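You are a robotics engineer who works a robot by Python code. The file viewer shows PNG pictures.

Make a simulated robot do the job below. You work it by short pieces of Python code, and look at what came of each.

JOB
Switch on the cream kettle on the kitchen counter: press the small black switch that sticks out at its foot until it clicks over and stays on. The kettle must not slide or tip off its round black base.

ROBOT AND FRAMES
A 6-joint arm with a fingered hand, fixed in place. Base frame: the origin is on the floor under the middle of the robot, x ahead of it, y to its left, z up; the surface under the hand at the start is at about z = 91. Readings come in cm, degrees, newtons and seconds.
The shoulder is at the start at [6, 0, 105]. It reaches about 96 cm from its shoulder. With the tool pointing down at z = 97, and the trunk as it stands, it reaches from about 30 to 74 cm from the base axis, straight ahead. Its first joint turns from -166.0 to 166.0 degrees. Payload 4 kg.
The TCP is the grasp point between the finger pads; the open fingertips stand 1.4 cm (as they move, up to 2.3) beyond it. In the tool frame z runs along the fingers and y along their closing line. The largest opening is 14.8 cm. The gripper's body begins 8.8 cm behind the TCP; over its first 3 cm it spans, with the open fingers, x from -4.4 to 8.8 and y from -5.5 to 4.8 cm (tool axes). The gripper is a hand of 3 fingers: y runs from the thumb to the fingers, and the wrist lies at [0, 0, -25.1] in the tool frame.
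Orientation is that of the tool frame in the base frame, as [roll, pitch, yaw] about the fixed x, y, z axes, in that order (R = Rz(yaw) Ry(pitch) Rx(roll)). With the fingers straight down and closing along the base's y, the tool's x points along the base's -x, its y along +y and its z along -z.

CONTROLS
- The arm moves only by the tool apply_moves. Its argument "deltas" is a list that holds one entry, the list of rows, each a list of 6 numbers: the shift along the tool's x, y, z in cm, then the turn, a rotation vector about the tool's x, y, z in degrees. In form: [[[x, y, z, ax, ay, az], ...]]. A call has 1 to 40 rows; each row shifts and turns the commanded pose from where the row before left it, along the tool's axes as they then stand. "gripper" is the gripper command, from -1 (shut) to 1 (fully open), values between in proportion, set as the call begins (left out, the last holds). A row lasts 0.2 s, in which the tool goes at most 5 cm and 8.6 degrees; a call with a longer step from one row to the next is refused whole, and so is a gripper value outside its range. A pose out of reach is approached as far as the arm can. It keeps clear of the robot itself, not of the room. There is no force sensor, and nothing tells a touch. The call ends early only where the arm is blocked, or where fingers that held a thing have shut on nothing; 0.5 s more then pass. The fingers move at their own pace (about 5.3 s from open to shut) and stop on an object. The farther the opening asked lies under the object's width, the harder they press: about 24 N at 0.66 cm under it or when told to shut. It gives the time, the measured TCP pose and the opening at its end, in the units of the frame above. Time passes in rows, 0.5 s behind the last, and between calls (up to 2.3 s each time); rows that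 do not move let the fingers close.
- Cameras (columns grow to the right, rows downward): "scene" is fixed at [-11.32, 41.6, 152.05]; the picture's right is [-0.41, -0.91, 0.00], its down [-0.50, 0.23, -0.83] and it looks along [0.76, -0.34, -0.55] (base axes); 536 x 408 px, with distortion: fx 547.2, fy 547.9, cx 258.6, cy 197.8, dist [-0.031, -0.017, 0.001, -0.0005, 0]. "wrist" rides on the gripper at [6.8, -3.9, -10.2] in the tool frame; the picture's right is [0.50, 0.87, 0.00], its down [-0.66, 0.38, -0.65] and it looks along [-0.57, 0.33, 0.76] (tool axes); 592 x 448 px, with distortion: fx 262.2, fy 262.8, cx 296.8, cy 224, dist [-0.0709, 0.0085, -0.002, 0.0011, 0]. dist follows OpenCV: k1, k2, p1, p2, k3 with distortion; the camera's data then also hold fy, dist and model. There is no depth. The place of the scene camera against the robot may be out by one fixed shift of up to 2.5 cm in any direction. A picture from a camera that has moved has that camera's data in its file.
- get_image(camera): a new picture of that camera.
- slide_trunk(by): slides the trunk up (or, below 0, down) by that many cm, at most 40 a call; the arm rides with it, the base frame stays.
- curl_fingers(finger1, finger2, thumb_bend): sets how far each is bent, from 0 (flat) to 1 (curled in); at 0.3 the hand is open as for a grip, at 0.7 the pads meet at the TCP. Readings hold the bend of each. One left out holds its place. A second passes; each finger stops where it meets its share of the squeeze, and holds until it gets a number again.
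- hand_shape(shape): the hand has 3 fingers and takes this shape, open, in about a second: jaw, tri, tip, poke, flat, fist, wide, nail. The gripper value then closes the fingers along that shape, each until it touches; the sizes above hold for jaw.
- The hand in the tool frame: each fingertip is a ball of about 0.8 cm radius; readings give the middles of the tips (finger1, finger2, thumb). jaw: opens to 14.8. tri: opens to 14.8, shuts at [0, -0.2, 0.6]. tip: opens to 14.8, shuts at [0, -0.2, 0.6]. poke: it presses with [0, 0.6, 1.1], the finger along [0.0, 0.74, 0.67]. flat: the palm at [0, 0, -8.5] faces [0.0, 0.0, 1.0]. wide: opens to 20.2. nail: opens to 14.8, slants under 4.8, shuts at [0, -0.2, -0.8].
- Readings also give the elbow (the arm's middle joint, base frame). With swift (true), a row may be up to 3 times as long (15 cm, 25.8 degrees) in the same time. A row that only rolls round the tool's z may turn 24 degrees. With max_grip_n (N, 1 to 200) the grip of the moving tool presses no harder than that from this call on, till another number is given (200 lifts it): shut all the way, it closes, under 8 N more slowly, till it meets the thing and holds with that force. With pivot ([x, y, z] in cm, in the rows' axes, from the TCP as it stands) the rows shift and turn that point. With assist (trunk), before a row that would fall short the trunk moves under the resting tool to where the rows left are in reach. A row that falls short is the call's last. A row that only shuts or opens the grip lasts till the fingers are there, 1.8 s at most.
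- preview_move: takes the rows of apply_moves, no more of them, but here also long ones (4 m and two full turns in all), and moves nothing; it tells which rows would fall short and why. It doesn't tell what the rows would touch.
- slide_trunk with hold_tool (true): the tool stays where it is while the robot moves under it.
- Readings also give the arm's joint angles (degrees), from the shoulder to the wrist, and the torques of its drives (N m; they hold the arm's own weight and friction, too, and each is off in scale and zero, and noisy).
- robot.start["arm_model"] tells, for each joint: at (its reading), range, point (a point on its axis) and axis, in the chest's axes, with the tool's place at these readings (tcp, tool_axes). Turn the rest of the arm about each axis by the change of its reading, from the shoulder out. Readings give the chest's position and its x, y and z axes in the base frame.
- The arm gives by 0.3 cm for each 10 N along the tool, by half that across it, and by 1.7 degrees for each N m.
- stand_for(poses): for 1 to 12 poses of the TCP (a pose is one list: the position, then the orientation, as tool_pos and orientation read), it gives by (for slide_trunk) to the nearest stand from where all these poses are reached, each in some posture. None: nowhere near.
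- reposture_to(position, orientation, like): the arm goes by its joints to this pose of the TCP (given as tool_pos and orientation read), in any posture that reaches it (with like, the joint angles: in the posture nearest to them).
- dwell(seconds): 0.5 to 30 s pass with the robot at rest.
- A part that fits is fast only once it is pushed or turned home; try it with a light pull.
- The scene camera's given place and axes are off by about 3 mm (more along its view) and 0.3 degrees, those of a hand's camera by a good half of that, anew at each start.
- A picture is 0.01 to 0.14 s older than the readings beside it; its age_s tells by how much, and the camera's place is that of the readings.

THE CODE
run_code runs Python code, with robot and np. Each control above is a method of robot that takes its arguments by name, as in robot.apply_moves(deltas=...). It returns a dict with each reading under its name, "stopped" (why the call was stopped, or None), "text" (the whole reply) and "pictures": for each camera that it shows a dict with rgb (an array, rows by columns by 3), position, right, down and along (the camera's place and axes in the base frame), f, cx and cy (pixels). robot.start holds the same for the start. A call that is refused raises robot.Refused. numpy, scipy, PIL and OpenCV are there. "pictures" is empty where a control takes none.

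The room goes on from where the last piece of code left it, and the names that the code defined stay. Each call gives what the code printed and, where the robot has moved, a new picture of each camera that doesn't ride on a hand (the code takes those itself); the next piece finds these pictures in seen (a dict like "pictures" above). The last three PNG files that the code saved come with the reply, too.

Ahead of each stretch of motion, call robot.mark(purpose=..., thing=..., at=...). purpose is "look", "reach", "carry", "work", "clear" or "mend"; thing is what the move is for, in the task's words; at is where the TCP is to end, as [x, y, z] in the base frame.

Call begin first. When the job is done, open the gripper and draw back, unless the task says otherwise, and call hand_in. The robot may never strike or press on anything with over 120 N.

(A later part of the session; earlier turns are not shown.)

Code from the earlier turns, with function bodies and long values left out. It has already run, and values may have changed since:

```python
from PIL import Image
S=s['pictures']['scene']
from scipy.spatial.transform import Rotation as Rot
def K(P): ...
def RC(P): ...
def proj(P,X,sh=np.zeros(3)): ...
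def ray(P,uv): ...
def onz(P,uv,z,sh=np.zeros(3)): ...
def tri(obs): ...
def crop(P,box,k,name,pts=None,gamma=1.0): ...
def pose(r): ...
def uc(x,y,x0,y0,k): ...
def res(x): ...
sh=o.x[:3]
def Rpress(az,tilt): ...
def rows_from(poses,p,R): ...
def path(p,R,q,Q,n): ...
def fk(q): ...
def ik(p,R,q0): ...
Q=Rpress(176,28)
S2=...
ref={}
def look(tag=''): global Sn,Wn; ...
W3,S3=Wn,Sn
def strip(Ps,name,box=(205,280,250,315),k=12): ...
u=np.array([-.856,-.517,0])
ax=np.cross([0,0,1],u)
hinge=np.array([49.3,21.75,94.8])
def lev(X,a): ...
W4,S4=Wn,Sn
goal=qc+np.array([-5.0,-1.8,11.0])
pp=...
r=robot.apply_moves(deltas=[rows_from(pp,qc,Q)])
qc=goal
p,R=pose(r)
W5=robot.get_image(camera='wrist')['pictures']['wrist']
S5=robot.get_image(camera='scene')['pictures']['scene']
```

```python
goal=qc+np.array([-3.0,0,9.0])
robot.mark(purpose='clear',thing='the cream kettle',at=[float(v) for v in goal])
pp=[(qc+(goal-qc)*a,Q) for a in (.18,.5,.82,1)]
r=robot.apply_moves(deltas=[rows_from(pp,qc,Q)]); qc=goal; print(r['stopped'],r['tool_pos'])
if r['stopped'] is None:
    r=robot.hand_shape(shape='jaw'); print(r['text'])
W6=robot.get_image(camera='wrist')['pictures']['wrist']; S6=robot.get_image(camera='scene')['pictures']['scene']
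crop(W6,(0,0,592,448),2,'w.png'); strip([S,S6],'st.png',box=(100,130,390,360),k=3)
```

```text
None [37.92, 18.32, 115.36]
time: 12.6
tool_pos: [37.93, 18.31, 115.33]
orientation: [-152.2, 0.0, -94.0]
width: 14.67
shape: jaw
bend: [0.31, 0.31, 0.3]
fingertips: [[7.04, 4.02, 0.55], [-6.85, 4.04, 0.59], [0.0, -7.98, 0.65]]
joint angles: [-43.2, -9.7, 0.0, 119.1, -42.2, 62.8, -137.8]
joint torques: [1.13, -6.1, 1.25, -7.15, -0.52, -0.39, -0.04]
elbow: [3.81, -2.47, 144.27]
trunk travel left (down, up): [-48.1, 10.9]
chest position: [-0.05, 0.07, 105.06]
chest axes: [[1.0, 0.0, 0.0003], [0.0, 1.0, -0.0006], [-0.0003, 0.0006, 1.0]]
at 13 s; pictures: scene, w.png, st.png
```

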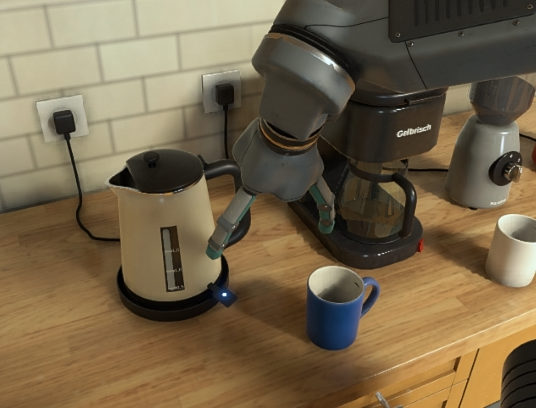

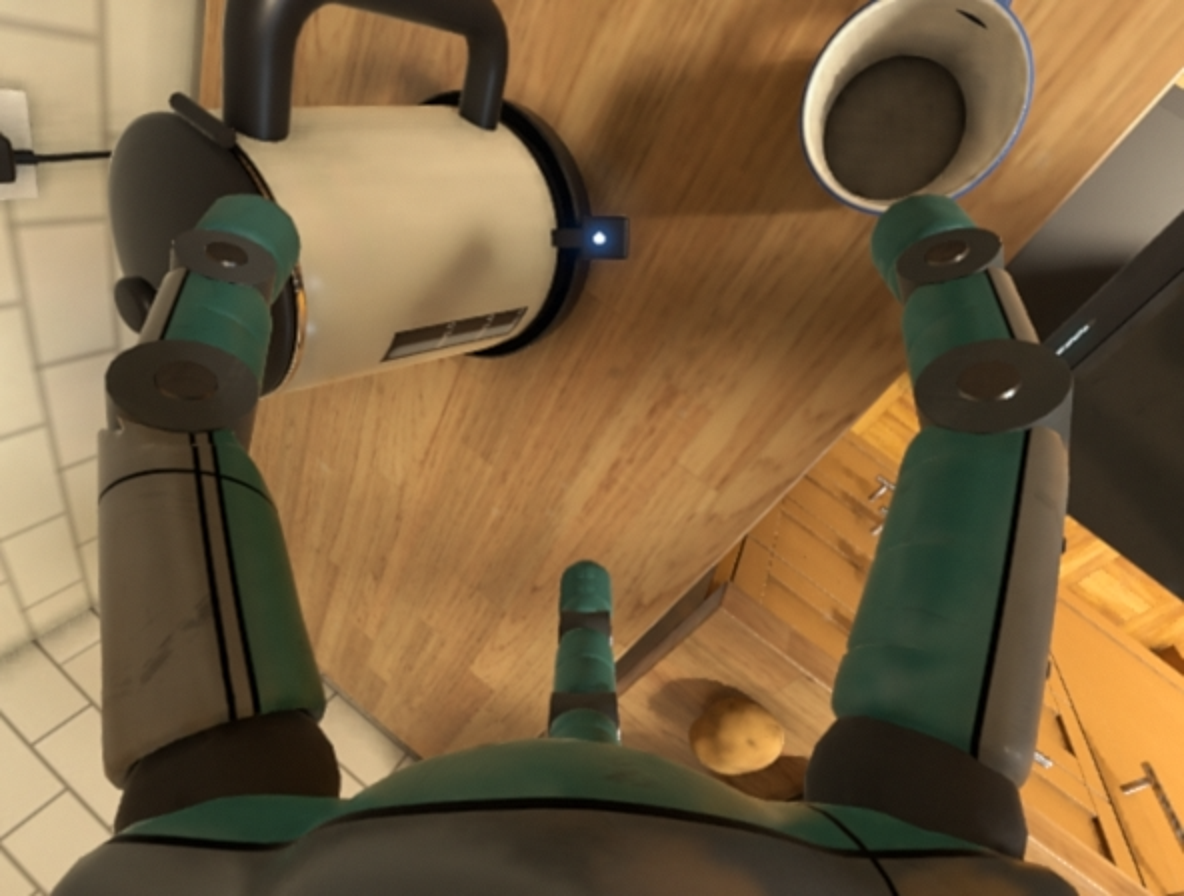

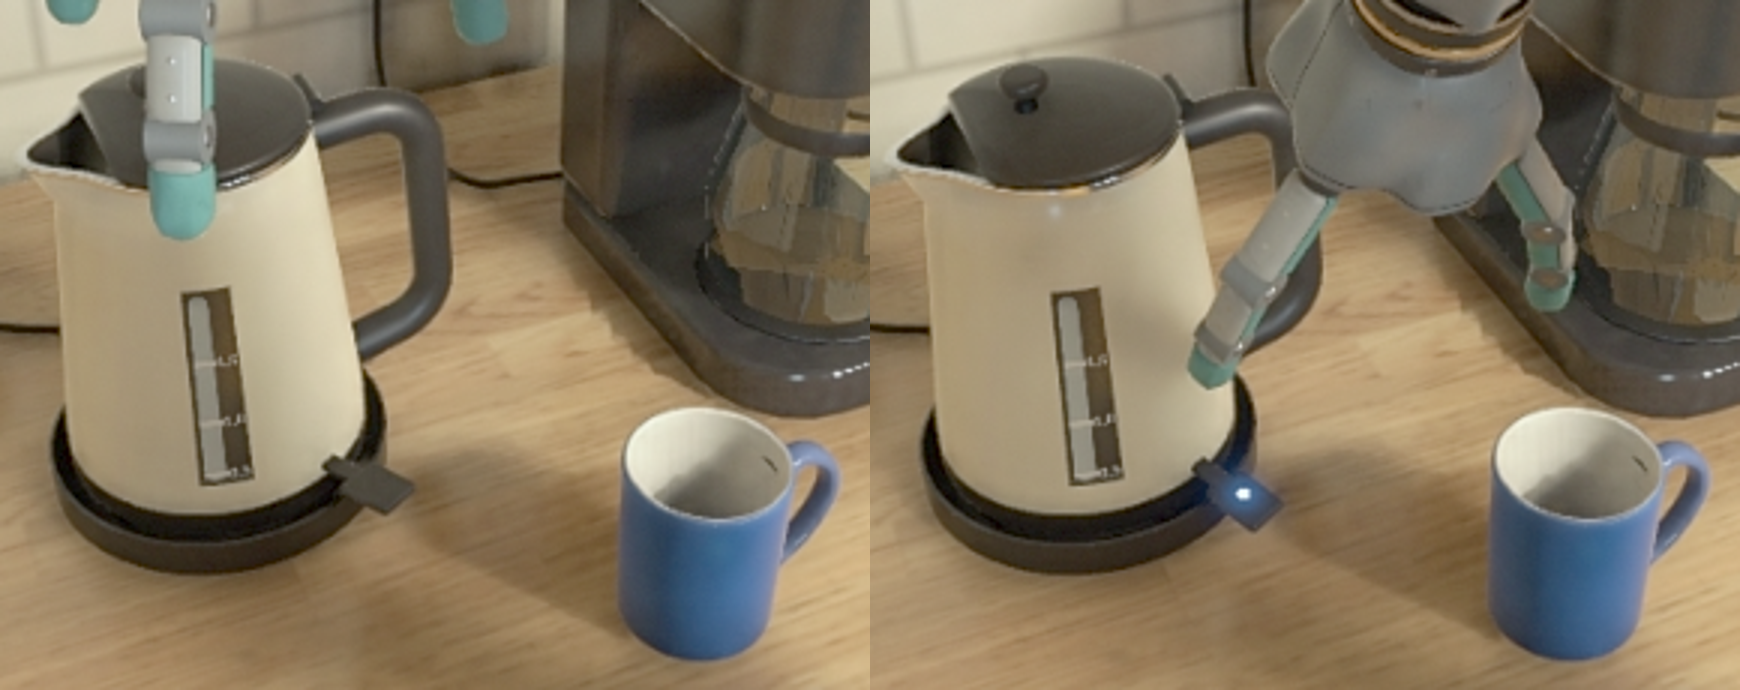

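Request:
hand_in()

```text
Handed in.
```

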